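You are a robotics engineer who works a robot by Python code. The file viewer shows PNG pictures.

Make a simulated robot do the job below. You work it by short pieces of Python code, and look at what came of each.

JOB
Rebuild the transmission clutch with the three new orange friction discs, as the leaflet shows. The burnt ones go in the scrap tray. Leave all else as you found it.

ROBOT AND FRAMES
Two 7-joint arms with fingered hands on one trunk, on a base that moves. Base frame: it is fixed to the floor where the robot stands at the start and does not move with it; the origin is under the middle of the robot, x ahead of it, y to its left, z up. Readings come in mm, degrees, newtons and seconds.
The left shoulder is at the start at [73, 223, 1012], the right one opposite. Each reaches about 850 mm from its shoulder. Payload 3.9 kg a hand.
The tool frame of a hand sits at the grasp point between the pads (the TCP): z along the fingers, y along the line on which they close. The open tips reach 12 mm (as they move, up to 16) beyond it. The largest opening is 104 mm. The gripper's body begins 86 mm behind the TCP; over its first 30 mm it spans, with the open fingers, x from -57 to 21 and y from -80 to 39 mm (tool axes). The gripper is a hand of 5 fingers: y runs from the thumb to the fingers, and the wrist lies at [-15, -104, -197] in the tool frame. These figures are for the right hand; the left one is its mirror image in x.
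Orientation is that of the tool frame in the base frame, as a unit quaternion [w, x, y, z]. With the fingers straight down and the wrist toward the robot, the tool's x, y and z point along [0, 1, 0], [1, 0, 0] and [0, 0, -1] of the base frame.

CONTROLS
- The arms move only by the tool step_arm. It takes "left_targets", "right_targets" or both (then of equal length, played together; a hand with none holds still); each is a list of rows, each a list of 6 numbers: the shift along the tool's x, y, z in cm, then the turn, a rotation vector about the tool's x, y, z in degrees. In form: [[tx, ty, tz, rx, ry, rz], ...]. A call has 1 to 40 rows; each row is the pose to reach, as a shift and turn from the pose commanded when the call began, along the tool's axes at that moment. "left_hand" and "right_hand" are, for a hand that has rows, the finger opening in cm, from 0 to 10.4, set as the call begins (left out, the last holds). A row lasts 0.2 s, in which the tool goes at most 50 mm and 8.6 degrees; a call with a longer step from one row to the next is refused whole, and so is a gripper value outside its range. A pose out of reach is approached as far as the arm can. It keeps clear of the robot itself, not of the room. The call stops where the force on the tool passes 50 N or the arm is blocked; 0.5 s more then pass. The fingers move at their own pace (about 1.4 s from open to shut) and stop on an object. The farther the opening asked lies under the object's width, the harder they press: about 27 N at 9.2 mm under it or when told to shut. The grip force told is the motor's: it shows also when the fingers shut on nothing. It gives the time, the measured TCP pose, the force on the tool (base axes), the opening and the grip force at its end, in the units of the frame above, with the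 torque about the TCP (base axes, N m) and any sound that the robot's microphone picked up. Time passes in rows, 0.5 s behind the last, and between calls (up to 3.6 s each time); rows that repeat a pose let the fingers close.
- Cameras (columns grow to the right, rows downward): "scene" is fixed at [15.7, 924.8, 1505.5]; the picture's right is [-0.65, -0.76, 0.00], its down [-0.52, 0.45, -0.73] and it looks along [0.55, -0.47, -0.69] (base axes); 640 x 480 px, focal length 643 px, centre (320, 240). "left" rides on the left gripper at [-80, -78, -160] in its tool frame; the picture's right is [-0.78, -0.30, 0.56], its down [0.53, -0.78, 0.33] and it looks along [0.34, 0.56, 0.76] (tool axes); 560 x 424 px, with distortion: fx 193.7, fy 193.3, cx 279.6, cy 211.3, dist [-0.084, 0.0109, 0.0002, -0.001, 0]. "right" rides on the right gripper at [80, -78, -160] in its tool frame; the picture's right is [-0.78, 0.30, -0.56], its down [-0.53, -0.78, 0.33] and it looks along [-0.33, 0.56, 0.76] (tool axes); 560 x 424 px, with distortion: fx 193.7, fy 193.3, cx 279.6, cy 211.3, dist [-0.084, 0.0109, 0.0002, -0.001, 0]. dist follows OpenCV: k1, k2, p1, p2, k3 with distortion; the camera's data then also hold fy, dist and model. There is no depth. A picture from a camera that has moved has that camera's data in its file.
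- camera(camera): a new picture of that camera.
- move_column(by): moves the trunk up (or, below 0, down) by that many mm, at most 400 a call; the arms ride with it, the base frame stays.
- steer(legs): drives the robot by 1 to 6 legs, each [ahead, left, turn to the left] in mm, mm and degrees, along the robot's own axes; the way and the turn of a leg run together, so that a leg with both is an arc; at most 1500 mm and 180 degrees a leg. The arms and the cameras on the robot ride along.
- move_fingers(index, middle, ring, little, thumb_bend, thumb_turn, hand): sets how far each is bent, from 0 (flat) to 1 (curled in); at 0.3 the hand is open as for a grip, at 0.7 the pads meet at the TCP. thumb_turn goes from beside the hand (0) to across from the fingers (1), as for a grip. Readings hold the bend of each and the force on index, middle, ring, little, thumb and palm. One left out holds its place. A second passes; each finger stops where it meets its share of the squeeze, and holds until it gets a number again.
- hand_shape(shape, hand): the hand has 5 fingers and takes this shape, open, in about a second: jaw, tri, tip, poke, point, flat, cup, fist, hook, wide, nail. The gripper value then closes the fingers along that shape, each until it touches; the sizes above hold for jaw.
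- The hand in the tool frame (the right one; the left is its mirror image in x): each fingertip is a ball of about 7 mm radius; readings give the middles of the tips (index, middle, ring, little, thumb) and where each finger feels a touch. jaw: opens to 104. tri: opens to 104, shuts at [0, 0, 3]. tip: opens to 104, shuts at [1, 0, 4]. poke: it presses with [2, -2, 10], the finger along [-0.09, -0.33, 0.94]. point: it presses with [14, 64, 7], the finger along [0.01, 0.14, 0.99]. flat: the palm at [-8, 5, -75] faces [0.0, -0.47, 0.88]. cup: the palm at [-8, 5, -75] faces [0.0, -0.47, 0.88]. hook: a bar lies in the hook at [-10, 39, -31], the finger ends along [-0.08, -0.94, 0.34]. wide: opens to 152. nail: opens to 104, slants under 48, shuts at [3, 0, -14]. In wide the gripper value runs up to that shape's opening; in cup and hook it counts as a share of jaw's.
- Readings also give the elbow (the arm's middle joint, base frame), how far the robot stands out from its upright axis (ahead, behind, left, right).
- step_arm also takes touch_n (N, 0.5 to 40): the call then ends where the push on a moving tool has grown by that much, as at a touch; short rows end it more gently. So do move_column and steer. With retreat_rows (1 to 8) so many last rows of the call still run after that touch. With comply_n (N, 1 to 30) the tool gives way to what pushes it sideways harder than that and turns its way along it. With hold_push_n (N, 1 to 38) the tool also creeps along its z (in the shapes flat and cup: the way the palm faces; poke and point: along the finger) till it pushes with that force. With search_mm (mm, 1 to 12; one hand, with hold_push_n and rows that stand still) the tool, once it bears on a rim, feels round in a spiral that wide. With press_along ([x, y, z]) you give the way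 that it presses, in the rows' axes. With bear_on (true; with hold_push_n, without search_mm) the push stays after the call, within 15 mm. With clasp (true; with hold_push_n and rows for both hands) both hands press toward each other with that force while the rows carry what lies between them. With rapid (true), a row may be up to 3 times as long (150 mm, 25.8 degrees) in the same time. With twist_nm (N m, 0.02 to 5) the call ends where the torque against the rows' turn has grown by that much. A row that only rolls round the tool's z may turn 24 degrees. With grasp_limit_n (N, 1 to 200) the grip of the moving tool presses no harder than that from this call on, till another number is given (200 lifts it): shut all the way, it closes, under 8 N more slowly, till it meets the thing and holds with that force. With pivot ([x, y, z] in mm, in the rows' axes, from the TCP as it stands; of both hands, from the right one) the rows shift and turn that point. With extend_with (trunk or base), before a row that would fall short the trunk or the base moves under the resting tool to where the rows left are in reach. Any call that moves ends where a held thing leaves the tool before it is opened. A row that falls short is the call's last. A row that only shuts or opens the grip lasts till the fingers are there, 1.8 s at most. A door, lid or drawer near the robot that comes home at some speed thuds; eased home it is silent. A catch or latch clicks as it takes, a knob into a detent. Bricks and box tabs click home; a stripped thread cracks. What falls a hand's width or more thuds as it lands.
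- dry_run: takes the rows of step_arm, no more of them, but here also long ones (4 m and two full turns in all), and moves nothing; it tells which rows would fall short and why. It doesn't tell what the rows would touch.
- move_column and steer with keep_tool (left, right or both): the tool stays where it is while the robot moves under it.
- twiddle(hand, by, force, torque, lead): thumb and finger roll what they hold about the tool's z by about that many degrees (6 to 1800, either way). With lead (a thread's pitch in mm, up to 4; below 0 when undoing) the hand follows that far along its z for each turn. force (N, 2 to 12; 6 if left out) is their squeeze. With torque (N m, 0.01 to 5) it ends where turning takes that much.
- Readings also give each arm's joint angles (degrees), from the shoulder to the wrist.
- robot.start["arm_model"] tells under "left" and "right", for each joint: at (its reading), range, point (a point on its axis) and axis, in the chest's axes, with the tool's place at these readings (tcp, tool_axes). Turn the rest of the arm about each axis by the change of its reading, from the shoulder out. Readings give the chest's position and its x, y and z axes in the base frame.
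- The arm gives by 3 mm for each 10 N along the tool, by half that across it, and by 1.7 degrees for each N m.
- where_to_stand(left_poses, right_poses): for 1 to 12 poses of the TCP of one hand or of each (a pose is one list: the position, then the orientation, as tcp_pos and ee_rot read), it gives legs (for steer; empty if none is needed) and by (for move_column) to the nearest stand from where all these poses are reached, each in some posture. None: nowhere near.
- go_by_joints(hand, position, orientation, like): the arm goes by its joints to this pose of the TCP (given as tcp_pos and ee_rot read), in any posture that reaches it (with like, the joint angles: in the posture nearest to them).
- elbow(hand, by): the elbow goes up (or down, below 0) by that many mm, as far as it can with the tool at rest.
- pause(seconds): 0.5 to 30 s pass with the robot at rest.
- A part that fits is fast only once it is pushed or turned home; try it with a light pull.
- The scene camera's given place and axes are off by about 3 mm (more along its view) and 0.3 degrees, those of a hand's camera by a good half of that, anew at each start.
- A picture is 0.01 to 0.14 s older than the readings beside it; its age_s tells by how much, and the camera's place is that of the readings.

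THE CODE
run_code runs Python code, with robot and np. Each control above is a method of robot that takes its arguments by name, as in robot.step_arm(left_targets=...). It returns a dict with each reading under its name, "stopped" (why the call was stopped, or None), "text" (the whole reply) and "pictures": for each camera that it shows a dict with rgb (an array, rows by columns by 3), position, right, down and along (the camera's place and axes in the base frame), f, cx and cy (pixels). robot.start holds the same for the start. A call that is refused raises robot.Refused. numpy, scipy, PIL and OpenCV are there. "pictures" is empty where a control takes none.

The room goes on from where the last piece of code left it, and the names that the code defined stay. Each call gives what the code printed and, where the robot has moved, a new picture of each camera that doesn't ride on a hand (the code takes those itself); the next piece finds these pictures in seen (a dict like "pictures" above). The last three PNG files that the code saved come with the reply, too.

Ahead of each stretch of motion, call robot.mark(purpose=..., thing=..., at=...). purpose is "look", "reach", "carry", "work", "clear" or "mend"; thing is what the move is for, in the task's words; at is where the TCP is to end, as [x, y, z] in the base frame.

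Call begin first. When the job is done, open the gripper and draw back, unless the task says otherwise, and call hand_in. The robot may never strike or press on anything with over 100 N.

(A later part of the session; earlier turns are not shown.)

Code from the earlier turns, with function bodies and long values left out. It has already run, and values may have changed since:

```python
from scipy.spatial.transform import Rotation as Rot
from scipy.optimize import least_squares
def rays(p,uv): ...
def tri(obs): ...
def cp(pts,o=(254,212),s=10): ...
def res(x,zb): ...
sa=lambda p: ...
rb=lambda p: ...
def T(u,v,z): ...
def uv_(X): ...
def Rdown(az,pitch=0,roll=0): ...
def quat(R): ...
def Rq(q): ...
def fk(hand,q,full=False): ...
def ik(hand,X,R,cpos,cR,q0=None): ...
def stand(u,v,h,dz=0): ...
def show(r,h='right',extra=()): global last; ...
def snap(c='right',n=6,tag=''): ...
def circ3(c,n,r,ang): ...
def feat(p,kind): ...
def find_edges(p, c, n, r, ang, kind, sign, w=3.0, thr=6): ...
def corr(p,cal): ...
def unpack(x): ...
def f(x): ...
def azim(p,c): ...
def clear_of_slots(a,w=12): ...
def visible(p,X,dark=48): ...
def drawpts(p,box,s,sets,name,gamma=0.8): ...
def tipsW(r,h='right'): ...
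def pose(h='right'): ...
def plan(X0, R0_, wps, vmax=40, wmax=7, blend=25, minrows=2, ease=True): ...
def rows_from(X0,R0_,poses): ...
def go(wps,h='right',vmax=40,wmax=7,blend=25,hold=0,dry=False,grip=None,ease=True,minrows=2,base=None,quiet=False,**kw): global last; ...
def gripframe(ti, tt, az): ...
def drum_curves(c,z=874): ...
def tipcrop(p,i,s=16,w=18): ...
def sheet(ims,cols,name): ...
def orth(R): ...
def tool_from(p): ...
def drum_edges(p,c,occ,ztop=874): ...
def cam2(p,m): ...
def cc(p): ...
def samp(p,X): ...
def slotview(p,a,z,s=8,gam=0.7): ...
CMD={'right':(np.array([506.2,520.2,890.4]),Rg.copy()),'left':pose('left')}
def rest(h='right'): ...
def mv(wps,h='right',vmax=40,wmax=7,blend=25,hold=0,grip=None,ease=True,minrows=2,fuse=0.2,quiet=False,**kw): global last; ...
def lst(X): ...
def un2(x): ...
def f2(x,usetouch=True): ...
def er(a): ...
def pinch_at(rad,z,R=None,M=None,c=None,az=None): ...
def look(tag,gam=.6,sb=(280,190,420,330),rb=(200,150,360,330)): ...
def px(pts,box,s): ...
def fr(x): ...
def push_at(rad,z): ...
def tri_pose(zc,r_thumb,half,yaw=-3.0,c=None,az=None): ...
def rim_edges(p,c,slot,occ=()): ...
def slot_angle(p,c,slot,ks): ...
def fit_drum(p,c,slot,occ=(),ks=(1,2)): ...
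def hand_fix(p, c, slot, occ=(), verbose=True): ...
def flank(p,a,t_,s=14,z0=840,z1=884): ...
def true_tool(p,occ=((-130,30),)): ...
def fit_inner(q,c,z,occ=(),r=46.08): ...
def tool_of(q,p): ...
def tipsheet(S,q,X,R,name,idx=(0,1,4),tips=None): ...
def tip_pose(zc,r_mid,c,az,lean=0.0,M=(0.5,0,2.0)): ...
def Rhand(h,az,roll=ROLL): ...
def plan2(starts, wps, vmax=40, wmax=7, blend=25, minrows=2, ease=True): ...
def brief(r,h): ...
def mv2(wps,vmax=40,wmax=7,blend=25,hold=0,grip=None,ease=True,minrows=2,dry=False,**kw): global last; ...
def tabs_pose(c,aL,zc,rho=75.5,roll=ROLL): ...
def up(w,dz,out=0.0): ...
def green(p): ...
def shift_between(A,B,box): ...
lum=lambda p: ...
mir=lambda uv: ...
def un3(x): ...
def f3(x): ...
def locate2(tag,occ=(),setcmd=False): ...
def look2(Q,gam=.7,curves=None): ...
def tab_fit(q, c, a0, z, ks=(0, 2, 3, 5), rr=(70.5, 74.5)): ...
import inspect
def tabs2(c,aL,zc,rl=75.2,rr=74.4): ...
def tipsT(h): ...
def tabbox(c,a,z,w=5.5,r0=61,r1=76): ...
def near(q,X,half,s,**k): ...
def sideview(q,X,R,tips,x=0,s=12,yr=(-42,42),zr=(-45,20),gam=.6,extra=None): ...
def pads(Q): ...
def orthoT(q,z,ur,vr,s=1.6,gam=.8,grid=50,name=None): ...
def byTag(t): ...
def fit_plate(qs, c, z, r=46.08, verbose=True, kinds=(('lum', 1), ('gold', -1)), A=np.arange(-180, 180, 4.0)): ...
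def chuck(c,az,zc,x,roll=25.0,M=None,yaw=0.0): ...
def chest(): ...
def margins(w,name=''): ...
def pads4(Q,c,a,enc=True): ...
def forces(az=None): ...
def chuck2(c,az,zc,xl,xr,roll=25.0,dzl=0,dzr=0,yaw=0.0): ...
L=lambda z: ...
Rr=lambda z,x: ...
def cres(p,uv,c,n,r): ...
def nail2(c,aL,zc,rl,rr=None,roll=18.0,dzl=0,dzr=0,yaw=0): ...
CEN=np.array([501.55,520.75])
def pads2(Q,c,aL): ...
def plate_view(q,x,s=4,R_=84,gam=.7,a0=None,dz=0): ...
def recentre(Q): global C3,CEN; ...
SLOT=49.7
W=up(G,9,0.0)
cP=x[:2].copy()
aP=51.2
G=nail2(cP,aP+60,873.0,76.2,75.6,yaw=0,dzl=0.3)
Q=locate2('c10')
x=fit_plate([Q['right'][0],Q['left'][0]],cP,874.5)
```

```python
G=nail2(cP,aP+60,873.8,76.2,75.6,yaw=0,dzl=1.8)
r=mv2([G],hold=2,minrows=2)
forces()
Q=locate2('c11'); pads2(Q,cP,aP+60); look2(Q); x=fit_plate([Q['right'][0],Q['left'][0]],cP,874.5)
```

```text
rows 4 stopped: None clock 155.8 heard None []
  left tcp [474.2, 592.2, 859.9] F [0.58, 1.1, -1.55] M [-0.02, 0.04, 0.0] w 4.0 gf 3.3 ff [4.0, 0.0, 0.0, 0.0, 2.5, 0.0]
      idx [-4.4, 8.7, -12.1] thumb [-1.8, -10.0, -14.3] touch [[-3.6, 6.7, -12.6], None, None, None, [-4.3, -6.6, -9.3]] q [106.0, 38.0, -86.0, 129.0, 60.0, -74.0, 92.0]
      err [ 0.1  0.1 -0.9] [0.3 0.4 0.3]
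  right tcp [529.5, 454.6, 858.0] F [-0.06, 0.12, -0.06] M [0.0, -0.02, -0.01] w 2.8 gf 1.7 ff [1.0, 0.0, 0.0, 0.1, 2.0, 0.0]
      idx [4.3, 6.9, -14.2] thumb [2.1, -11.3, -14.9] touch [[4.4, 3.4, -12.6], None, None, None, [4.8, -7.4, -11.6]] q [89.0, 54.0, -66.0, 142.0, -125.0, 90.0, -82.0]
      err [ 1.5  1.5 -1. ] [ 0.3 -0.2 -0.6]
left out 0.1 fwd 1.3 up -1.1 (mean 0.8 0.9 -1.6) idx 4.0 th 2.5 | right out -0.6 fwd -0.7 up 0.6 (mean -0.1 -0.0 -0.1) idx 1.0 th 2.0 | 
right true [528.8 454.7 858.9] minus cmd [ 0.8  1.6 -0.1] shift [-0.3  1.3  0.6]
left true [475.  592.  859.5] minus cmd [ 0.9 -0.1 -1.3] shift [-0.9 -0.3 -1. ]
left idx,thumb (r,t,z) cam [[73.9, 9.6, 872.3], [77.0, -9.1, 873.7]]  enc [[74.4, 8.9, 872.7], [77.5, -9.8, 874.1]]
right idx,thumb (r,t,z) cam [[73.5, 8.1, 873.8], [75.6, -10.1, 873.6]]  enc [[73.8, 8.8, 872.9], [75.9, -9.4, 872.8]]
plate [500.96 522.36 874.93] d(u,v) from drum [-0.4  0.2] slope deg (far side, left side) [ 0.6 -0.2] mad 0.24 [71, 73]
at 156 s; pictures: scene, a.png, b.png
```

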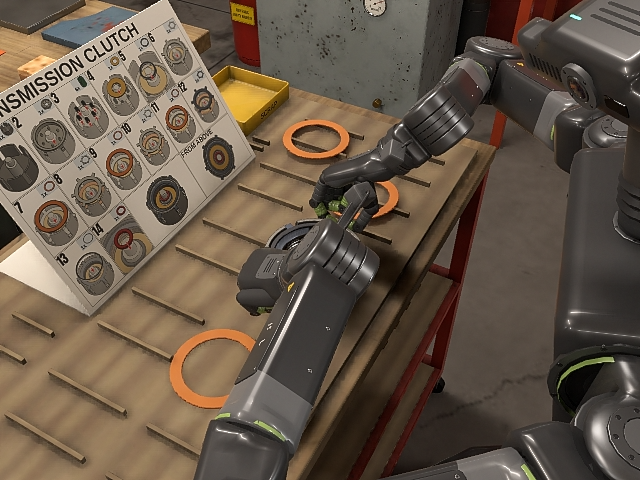

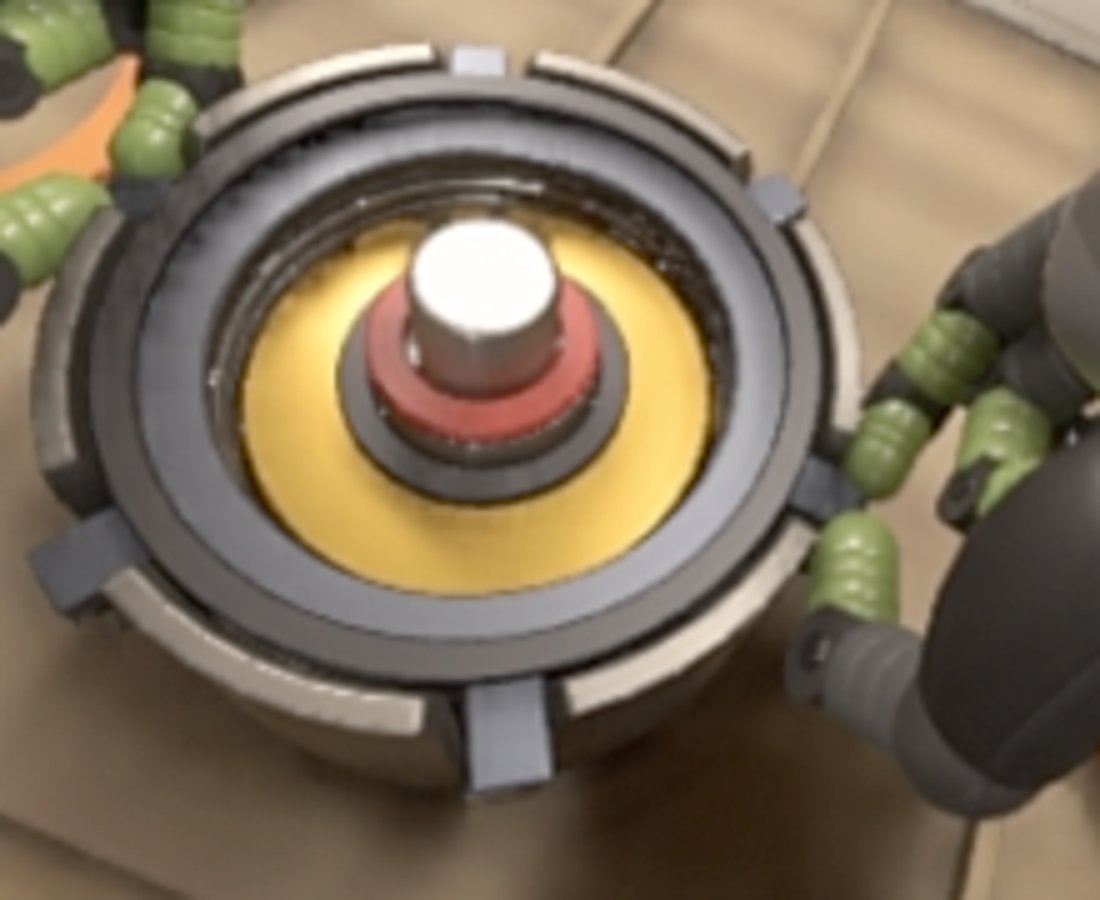

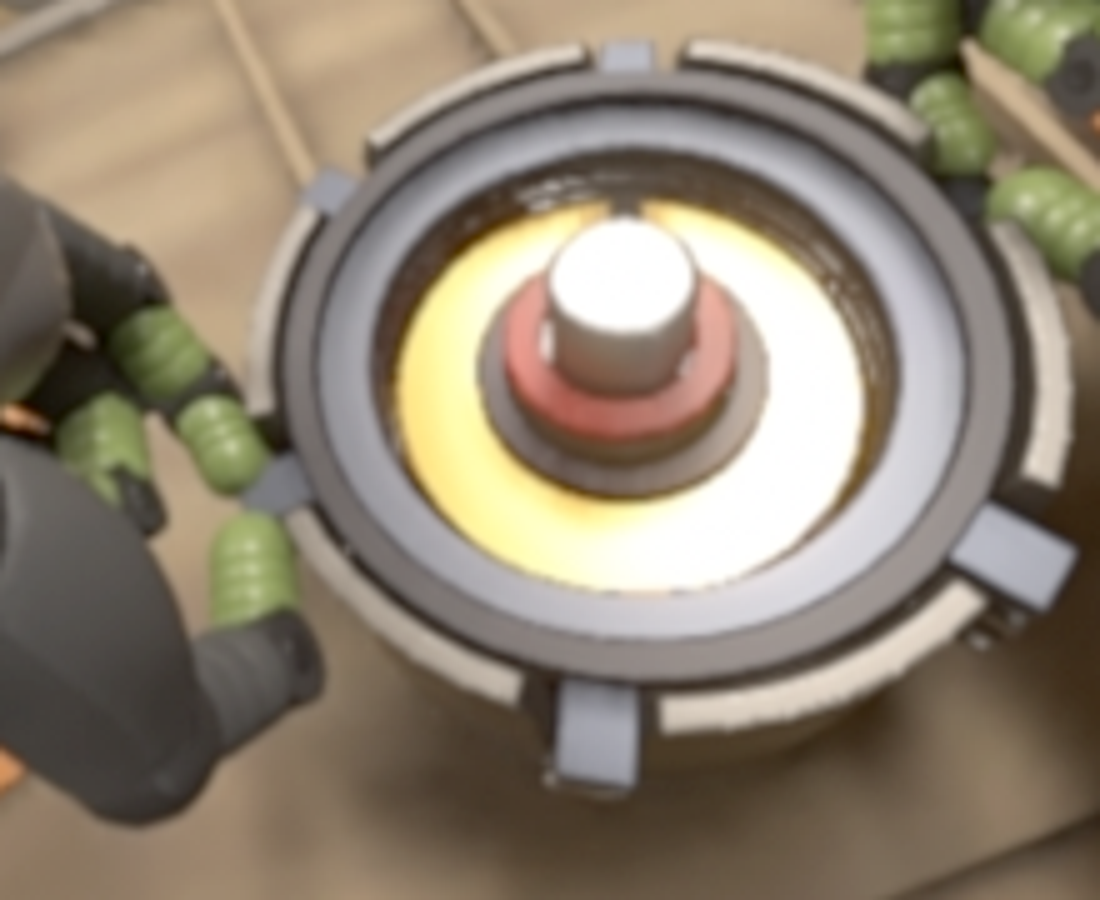

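```python
W=nail2(cP,aP+60,883.5,75.8,75.2,yaw=0,dzl=1.0)
robot.mark(purpose='carry',thing='pressure plate with the snap ring',at=W['right'][0].tolist())
r=mv2([W],vmax=4,minrows=3)
forces()
Q=locate2('c12'); pads2(Q,cP,aP+60); look2(Q); x=fit_plate([Q['right'][0],Q['left'][0]],cP,881)
```

```text
rows 4 stopped: None clock 157.1 heard None []
  left tcp [474.3, 591.5, 868.7] F [0.2, 0.0, -2.3] M [-0.01, 0.01, 0.01] w 3.8 gf 2.5 ff [3.3, 0.0, 0.0, 0.0, 2.5, 0.0]
      idx [-4.4, 8.7, -12.1] thumb [-1.8, -10.8, -15.3] touch [[-5.0, 4.8, -10.0], None, None, None, [-1.8, -6.1, -9.4]] q [107.0, 38.0, -84.0, 129.0, 62.0, -75.0, 92.0]
      err [ 0.1 -0.2 -1. ] [0.4 0.3 0.3]
  right tcp [527.8, 453.4, 867.4] F [-0.1, -2.1, -2.0] M [0.0, -0.01, -0.01] w 2.4 gf 0.7 ff [1.3, 0.1, 0.1, 0.0, 2.6, 0.1]
      idx [4.3, 6.9, -14.2] thumb [2.7, -11.7, -13.5] touch [[6.1, 6.7, -12.5], None, None, None, [4.8, -8.5, -9.3]] q [90.0, 54.0, -66.0, 142.0, -123.0, 92.0, -82.0]
      err [-0.1 -0.  -1.3] [ 0.5 -0.3 -0.6]
left out -0.1 fwd 0.2 up -2.3 (mean -0.1 0.2 -2.3) idx 3.3 th 2.5 | right out 1.9 fwd -0.9 up -2.0 (mean 1.9 -0.9 -2.0) idx 1.3 th 2.6 | 
right true [528.2 454.7 870.5] minus cmd [0.3 1.3 1.8] shift [-0.5  1.5  2.1]
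left true [475.  591.6 867.9] minus cmd [ 0.8 -0.1 -1.7] shift [-0.3 -1.4 -2.4]
left idx,thumb (r,t,z) cam [[73.6, 9.4, 880.8], [76.9, -10.1, 883.1]]  enc [[73.7, 8.7, 881.5], [77.1, -10.8, 883.9]]
right idx,thumb (r,t,z) cam [[73.2, 7.5, 885.4], [74.3, -11.1, 884.0]]  enc [[74.3, 6.7, 882.3], [75.4, -11.9, 881.0]]
plate [500.27 522.74 883.66] d(u,v) from drum [-0.9  0.9] slope deg (far side, left side) [1.5 0.2] mad 0.52 [70, 71]
at 157 s; pictures: scene, a.png, b.png
```

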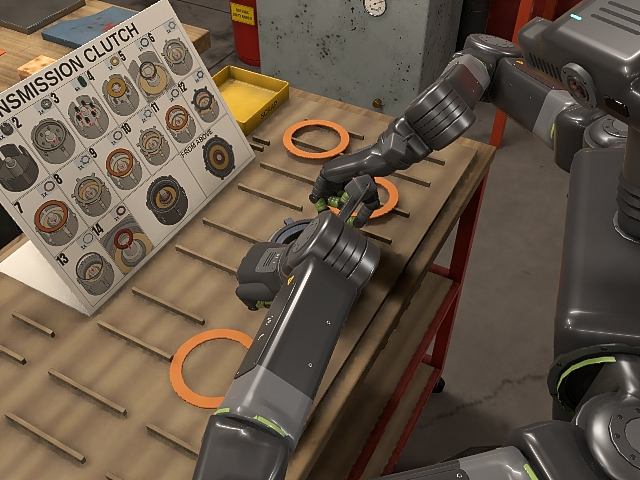

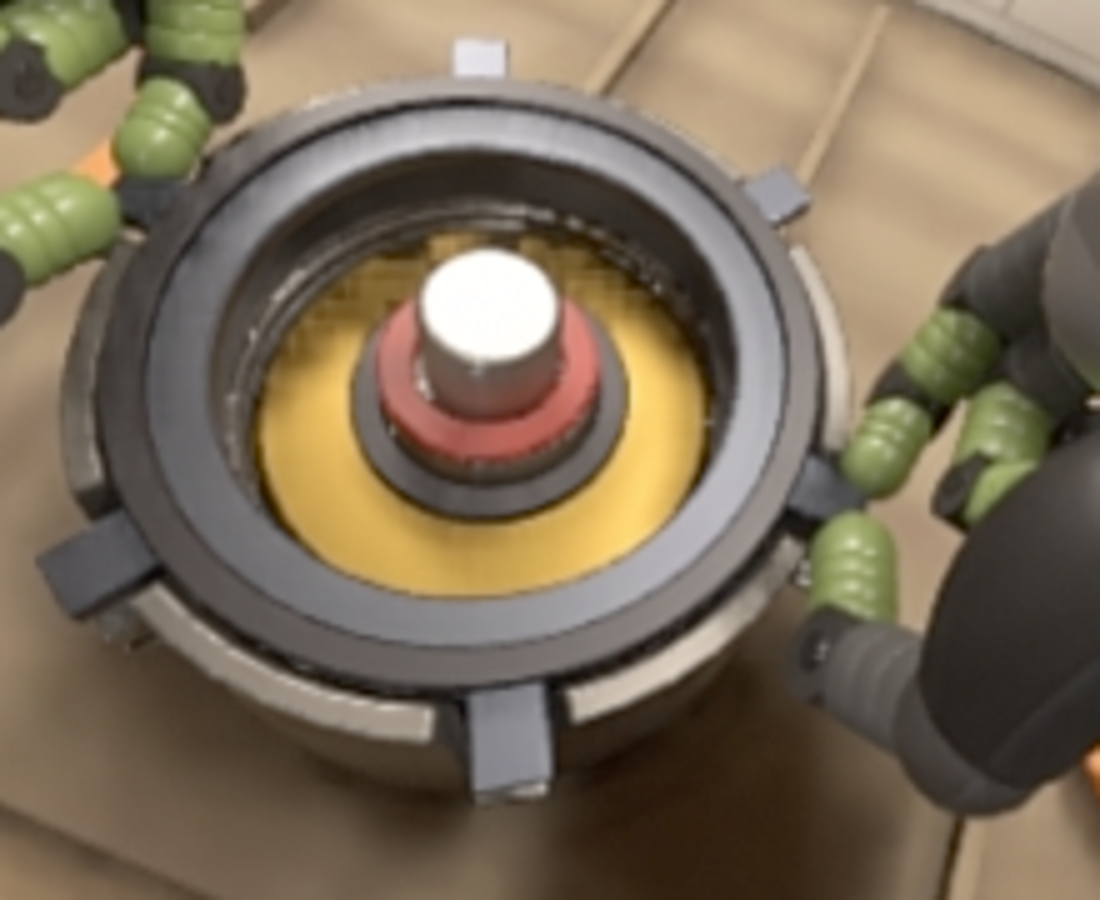

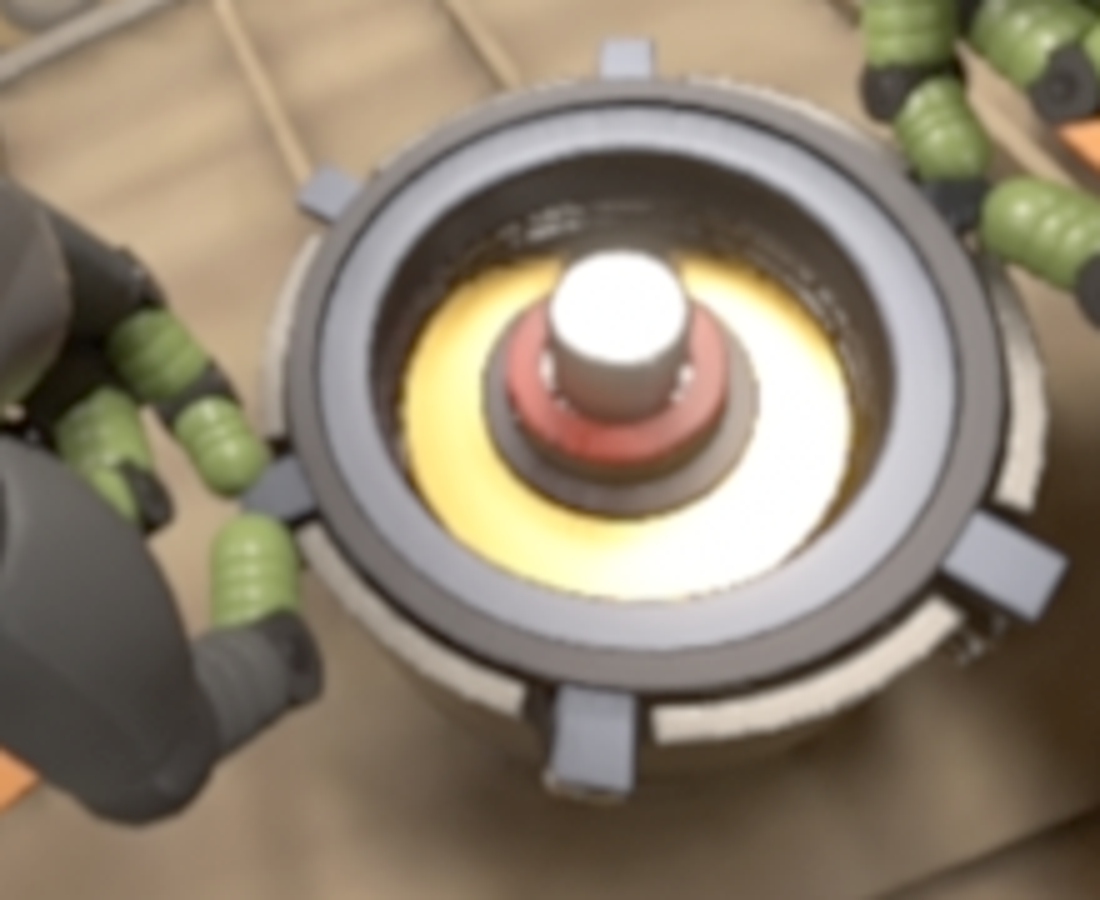

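```python
def raw2(tag,n=4):
    out={}
    for h,c in (('right','R'),('left','L')):
        p=snap(h,n,c+tag); q=dict(cc(p)); q['position']=q['position']+ZB[h]; X,R=tool_of(q,p); out[h]=(q,X,R,p)
    return out
ZB={'right':np.array([-0.4,1.4,0.4]),'left':np.array([-0.4,-0.7,-1.1])}
W1=nail2(cP,aP+60,891,75.8,75.2,dzl=1.0); W=nail2(cP,aP+60,914,73.8,73.4,dzl=1.0)
robot.mark(purpose='carry',thing='pressure plate with the snap ring',at=W['right'][0].tolist())
r=mv2([W1,nail2(cP,aP+60,900,73.8,73.4,dzl=1.0),W],vmax=10,blend=3,minrows=3)
forces()
Q=raw2('c13'); pads2(Q,cP,aP+60); look2(Q); x=fit_plate([Q['right'][0],Q['left'][0]],x[:2],914,kinds=(('lum',1),('lum',1)))
```

```text
rows 6 stopped: None clock 158.8 heard None []
  left tcp [473.5, 588.1, 899.4] F [0.1, -0.7, -2.1] M [0.03, -0.01, -0.02] w 3.5 gf 2.0 ff [2.1, 0.1, 0.0, 0.0, 1.9, 0.0]
      idx [-4.4, 8.7, -12.1] thumb [-1.8, -10.8, -15.3] touch [[-5.7, 5.6, -8.2], None, None, None, [-8.4, -7.0, -8.3]] q [110.0, 37.0, -82.0, 127.0, 67.0, -77.0, 91.0]
      err [-1.4 -1.7 -0.8] [0.4 0.3 0.3]
  right tcp [526.0, 455.3, 898.0] F [0.1, -0.2, -2.4] M [0.0, 0.0, 0.01] w 3.1 gf 0.5 ff [2.0, 0.0, 0.1, 0.0, 1.1, 0.0]
      idx [3.7, 8.0, -13.6] thumb [3.0, -11.9, -15.2] touch [[7.1, 4.2, -7.2], None, None, None, [7.6, -7.0, -6.9]] q [94.0, 52.0, -62.0, 141.0, -117.0, 95.0, -83.0]
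      err [-1.2  0.2 -1.2] [ 0.2 -0.2 -0.6]
left out -0.7 fwd -0.2 up -2.1 (mean -0.7 -0.2 -2.1) idx 2.1 th 1.9 | right out 0.2 fwd 0.0 up -2.4 (mean 0.2 0.0 -2.4) idx 2.0 th 1.1 | 
left idx,thumb (r,t,z) cam [[70.2, 8.2, 911.9], [73.6, -11.3, 914.1]]  enc [[70.8, 6.8, 912.2], [74.2, -12.7, 914.6]]
right idx,thumb (r,t,z) cam [[73.1, 7.5, 913.8], [74.0, -12.4, 915.0]]  enc [[72.2, 6.9, 912.1], [73.2, -13.1, 913.3]]
plate [499.6  522.51 918.75] d(u,v) from drum [-1.6  0.9] slope deg (far side, left side) [-11.7   6.1] mad 0.39 [37, 49]
at 159 s; pictures: scene, a.png, b.png
```

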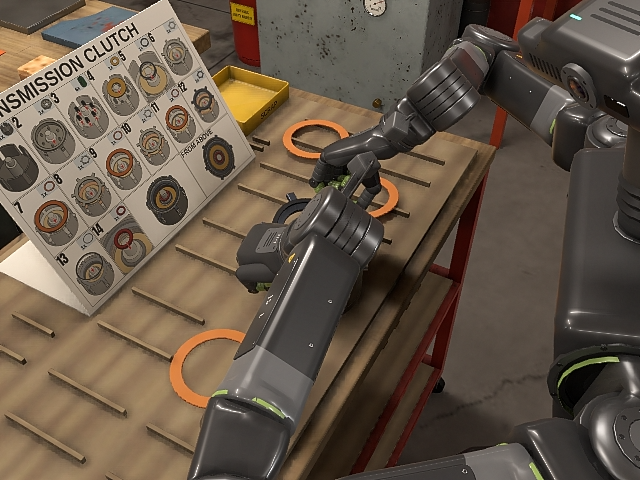

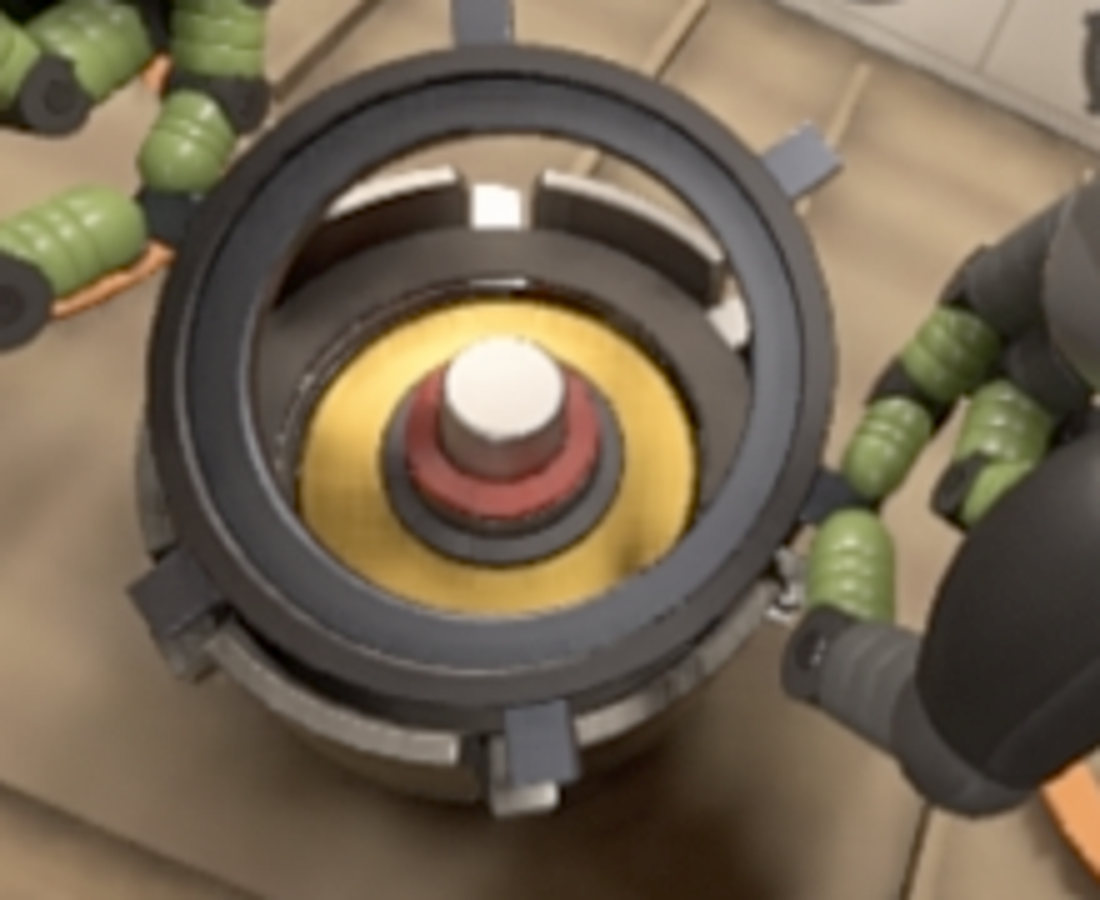

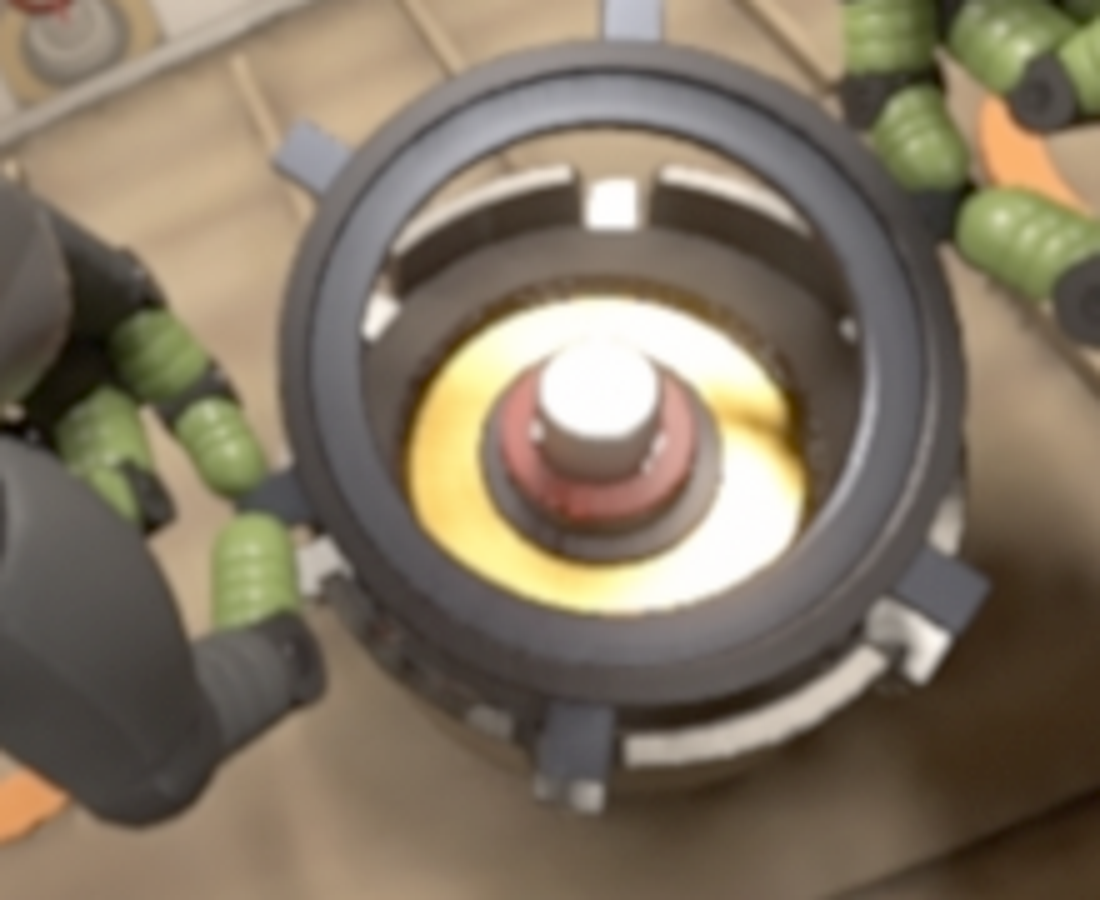

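```python
def RP(u,v): return np.array([110+u/5-.5,140+v/5-.5])
def LP(u,v): return np.array([230+u/5-.5,140+v/5-.5])
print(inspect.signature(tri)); 
def tri2(a,b):
    A=np.zeros((3,3)); B=np.zeros(3)
    for q,uv in ((Q['right'][0],a),(Q['left'][0],b)):
        d=rays(q,np.array([uv]))[0]; d/=np.linalg.norm(d); M=np.eye(3)-np.outer(d,d); A+=M; B+=M@q['position']
    return np.linalg.solve(A,B)
pts=[tri2(RP(543,783),LP(972,600)),tri2(RP(146,620),LP(572,772)),tri2(RP(827,140),LP(635,-12)),tri2(RP(482,-12),LP(288,145))]
for p in pts: print(p.round(1),((p[:2]-CEN)@np.c_[er(21.2)[:2],er(111.2)[:2]]).round(1))
def fit_plate2(qs,x,r=46.08,dz=0,verbose=True):
    A=np.arange(-180,180,4.); x=np.array(x,float)
    for it in range(4):
        n=np.r_[x[3:5],1]/np.linalg.norm(np.r_[x[3:5],1]); E=[]
        for q in qs:
            az=azim(q,x[:2]); rel=np.abs((A-az+180)%360-180)
            E.append(find_edges(q,x[:3],n,r,A[rel<70],'gold',-1,3,4))
        f=lambda x:np.r_[np.concatenate([cres(q,e,x[:3],np.r_[x[3:5],1]/np.linalg.norm(np.r_[x[3:5],1]),r) for q,e in zip(qs,E)])]
        s=least_squares(f,x,loss='cauchy',f_scale=.4,x_scale=[1,1,1,.02,.02]); x=s.x
    return x
tilt=np.arctan2((pts[2][2]+pts[3][2]-pts[0][2]-pts[1][2])/2,((pts[2]+pts[3]-pts[0]-pts[1])/2)@er(21.2)); print(np.degrees(tilt),np.mean(pts,0))
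x=np.r_[np.mean(pts,0),-np.tan(tilt)*er(21.2)[:2]]
sheet([plate_view(Q[h][0],x,3.3,a0=aP) for h in ('right','left')],2,'a.png')
```

```text
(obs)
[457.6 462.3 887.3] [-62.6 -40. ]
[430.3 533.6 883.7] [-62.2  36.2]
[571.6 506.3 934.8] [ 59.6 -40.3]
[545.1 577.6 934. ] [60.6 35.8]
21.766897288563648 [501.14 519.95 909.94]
at 159 s; pictures: a.png
```

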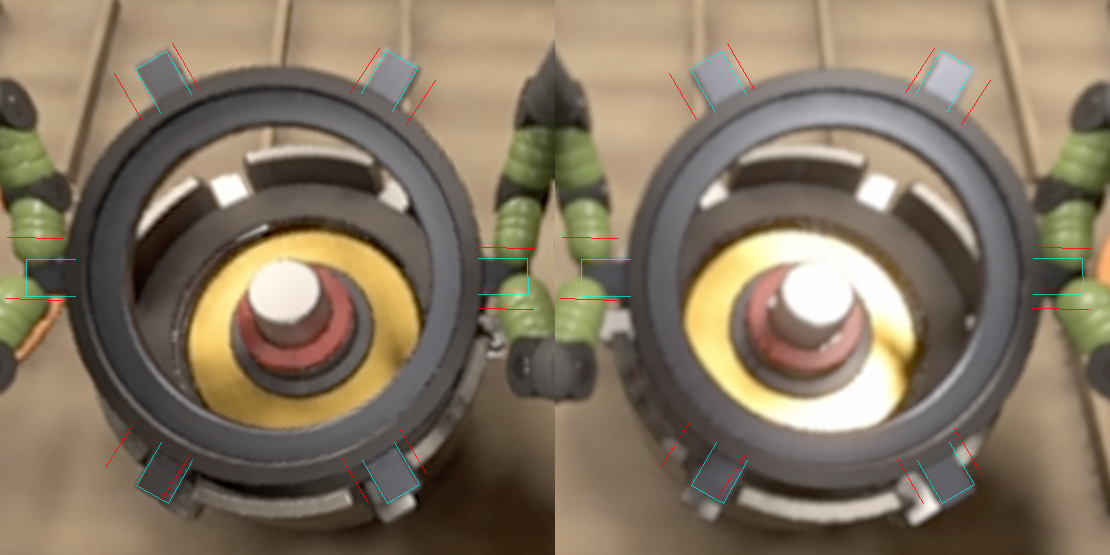

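```python
c2=CEN+0.8*er(111)[:2]
robot.mark(purpose='mend',thing='pressure plate',at=nail2(c2,109.7,874,76)['right'][0].tolist())
r=mv2([nail2(c2+1.0*er(111)[:2],109.7,912,74.6,74.2,dzl=1.0),nail2(c2,109.7,900,76.0,75.4,dzl=1.0),nail2(CEN,109.7,886,76.2,75.6,dzl=0.5)],vmax=7,blend=2,minrows=3)
forces()
Q=locate2('c14'); pads2(Q,CEN,109.7); look2(Q); x=fit_plate([Q['right'][0],Q['left'][0]],CEN,884)
```

```text
rows 7 stopped: None clock 160.7 heard None []
  left tcp [476.1, 592.6, 871.5] F [-0.6, -1.0, -0.2] M [0.02, 0.03, 0.02] w 3.9 gf 2.9 ff [7.8, 0.1, 0.1, 0.0, 3.6, 0.0]
      idx [-4.4, 8.7, -12.1] thumb [-2.9, -11.2, -14.5] touch [[-7.3, 5.9, -8.0], None, None, None, [-1.9, -6.3, -11.4]] q [106.0, 38.0, -84.0, 128.0, 62.0, -74.0, 89.0]
      err [-0.1 -0.2 -0.2] [0.3 0.5 0.5]
  right tcp [526.4, 453.0, 872.4] F [0.1, 0.1, 0.4] M [0.0, 0.0, 0.0] w 3.1 gf 0.8 ff [6.6, 0.0, 0.1, 0.0, 2.3, 0.0]
      idx [2.8, 8.5, -11.7] thumb [3.6, -11.5, -15.2] touch [[6.7, 6.2, -6.3], None, None, None, [2.1, -7.1, -11.5]] q [90.0, 53.0, -65.0, 142.0, -123.0, 93.0, -81.0]
      err [-0.1  0.6  1.2] [ 0.4 -0.1 -0.4]
left out -0.7 fwd -0.9 up -0.2 (mean -0.7 -0.9 -0.2) idx 7.8 th 3.6 | right out -0.1 fwd 0.1 up 0.4 (mean -0.1 0.1 0.4) idx 6.6 th 2.3 | 
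right true [528.7 448.8 873.7] minus cmd [ 2.2 -3.5  2.5] shift [ 0.6 -2.9  2.2]
left true [476.7 592.3 870.8] minus cmd [ 0.4 -0.4 -0.9] shift [-0.5 -1.  -2.6]
left idx,thumb (r,t,z) cam [[73.8, 9.0, 883.6], [75.8, -10.9, 885.6]]  enc [[74.3, 8.6, 884.3], [76.2, -11.3, 886.3]]
right idx,thumb (r,t,z) cam [[79.4, 9.3, 885.7], [79.6, -10.7, 889.2]]  enc [[74.7, 8.6, 884.4], [74.9, -11.5, 887.9]]
plate [500.92 521.17 879.86] d(u,v) from drum [-0.9 -0.8] slope deg (far side, left side) [7.  0.8] mad 0.63 [34, 39]
at 161 s; pictures: scene, a.png, b.png
```

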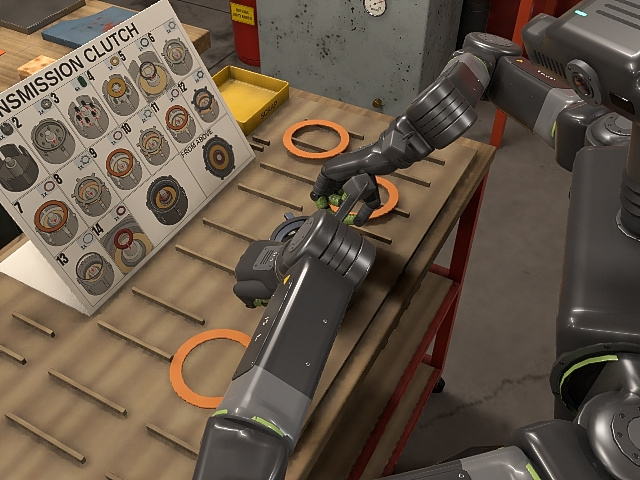

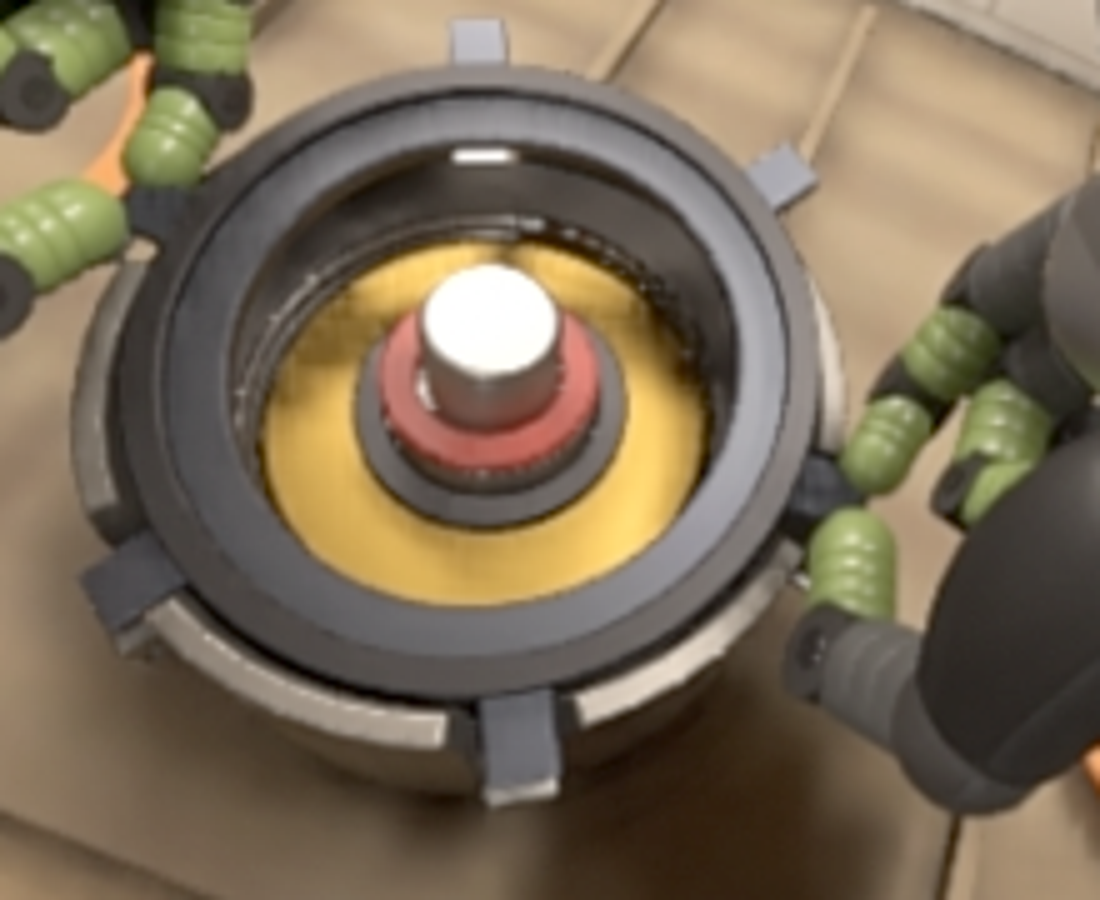

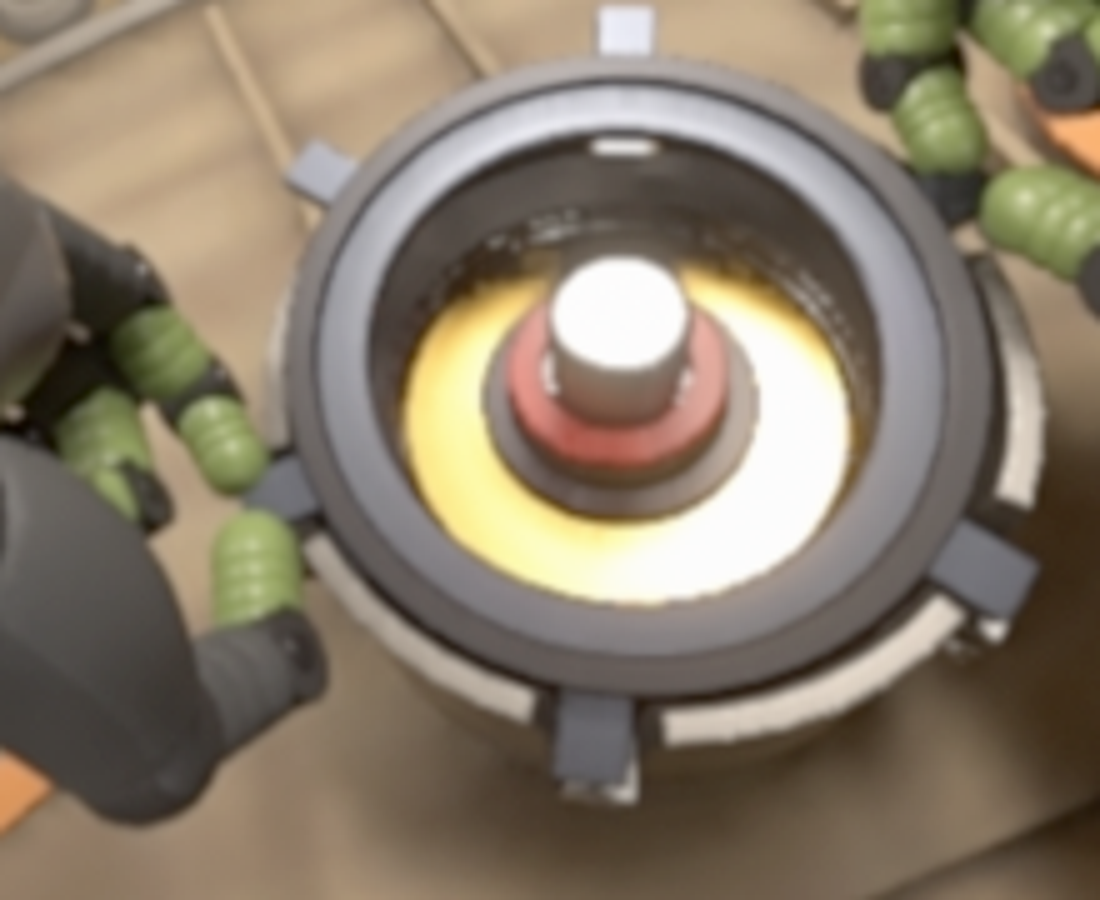

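```python
A=nail2(CEN,109.7,876,79,79)
r=mv2([nail2(CEN,109.7,878,76.5,76),A],vmax=6,blend=1,minrows=3,grip=2.2); forces()
robot.mark(purpose='mend',thing='pressure plate',at=A['right'][0].tolist())
last=robot.steer(legs=[[-32,0,0]],keep_tool='both'); print(last['stopped'],last['robot x, y, heading'])
for h in ('left','right'): brief(last,h)
Q=locate2('c15'); pads2(Q,CEN,109.7); look2(Q); x=fit_plate([Q['right'][0],Q['left'][0]],CEN,874.5)
print([tab_fit(Q[h][0],x[:2],49.7,874.3,ks=range(6)) for h in Q])
for h in Q: print(slot_angle(Q[h][0],CEN,SLOT,(2,3)), np.degrees(Rot.from_matrix(pose(h)[1]@CMD[h][1].T).as_rotvec()).round(1),(pose(h)[0]-CMD[h][0]).round(1))
```

```text
rows 4 stopped: None clock 162.0 heard None []
  left tcp [476.0, 595.3, 860.7] F [-0.6, -0.1, 0.1] M [0.01, -0.03, -0.02] w 23.2 gf 0.1 ff [0.1, 0.0, 0.1, 0.0, 0.1, 0.0]
      idx [-2.1, 19.6, -13.9] thumb [-1.8, -19.5, -14.8] touch None q [104.0, 39.0, -85.0, 128.0, 60.0, -73.0, 89.0]
      err [ 0.7 -0.1 -0.5] [0.3 0.4 0.5]
  right tcp [526.5, 449.5, 860.6] F [-0.4, 0.2, 0.0] M [0.03, 0.0, -0.02] w 21.7 gf 0.1 ff [0.0, 0.0, 0.0, 0.0, 0.0, 0.1]
      idx [2.0, 19.3, -12.8] thumb [3.0, -18.9, -15.2] touch None q [88.0, 54.0, -66.0, 143.0, -125.0, 92.0, -81.0]
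      err [-1.1  0.3 -0.6] [ 0.4 -0.1 -0.4]
left out 0.1 fwd -0.6 up 0.1 (mean 0.1 -0.6 0.1) idx 0.1 th 0.1 | right out -0.3 fwd -0.3 up 0.0 (mean -0.3 -0.3 0.0) idx 0.0 th 0.0 | 
None [61.4, 331.1, 30.1]
  left tcp [475.5, 595.4, 860.7] F [-0.3, -0.2, -0.2] M [0.01, 0.03, -0.01] w 23.3 gf 0.1 ff [0.0, 0.0, 0.1, 0.0, 0.1, 0.1]
      idx [-2.1, 19.6, -13.9] thumb [-1.8, -19.5, -14.8] touch None q [105.0, 38.0, -86.0, 122.0, 62.0, -70.0, 85.0]
  right tcp [526.2, 449.6, 860.9] F [-0.3, -0.2, 1.0] M [0.0, 0.0, -0.03] w 22.5 gf 0.1 ff [0.0, 0.1, 0.0, 0.1, 0.1, 0.0]
      idx [1.5, 19.2, -14.2] thumb [2.2, -19.1, -14.7] touch None q [89.0, 53.0, -66.0, 137.0, -125.0, 89.0, -85.0]
right true [526.6 451.2 861.2] minus cmd [-1.   2.1  0. ] shift [-1.3  2.9 -0.5]
left true [474.9 594.8 860.1] minus cmd [-0.4 -0.6 -1.1] shift [-0.1  0.1 -0.5]
left idx,thumb (r,t,z) cam [[79.6, 19.1, 873.9], [79.8, -20.0, 874.8]]  enc [[79.9, 19.8, 874.5], [80.2, -19.3, 875.4]]
right idx,thumb (r,t,z) cam [[78.5, 18.8, 875.3], [77.8, -19.5, 875.7]]  enc [[79.9, 17.9, 874.9], [79.2, -20.4, 875.5]]
plate [500.75 522.63 874.67] d(u,v) from drum [-0.5  0.6] slope deg (far side, left side) [ 0.7 -0.4] mad 0.23 [71, 71]
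[{0: 0.2, 1: -5.3, 2: 1.0, 3: 2.0, 4: -0.3, 5: 0.5}, {0: -0.0, 1: 0.4, 2: 1.3, 3: 2.6, 4: 1.6, 5: 0.4}]
[(np.float64(-8.9), np.float64(8.8)), (np.float64(-8.9), np.float64(9.0))] [ 0.4 -0.1 -0.4] [-1.4  0.4 -0.3]
[(np.float64(-9.2), np.float64(8.6)), (np.float64(-9.1), np.float64(9.4))] [0.3 0.4 0.4] [ 0.2 -0.  -0.5]
at 164 s; pictures: scene, a.png, b.png
```

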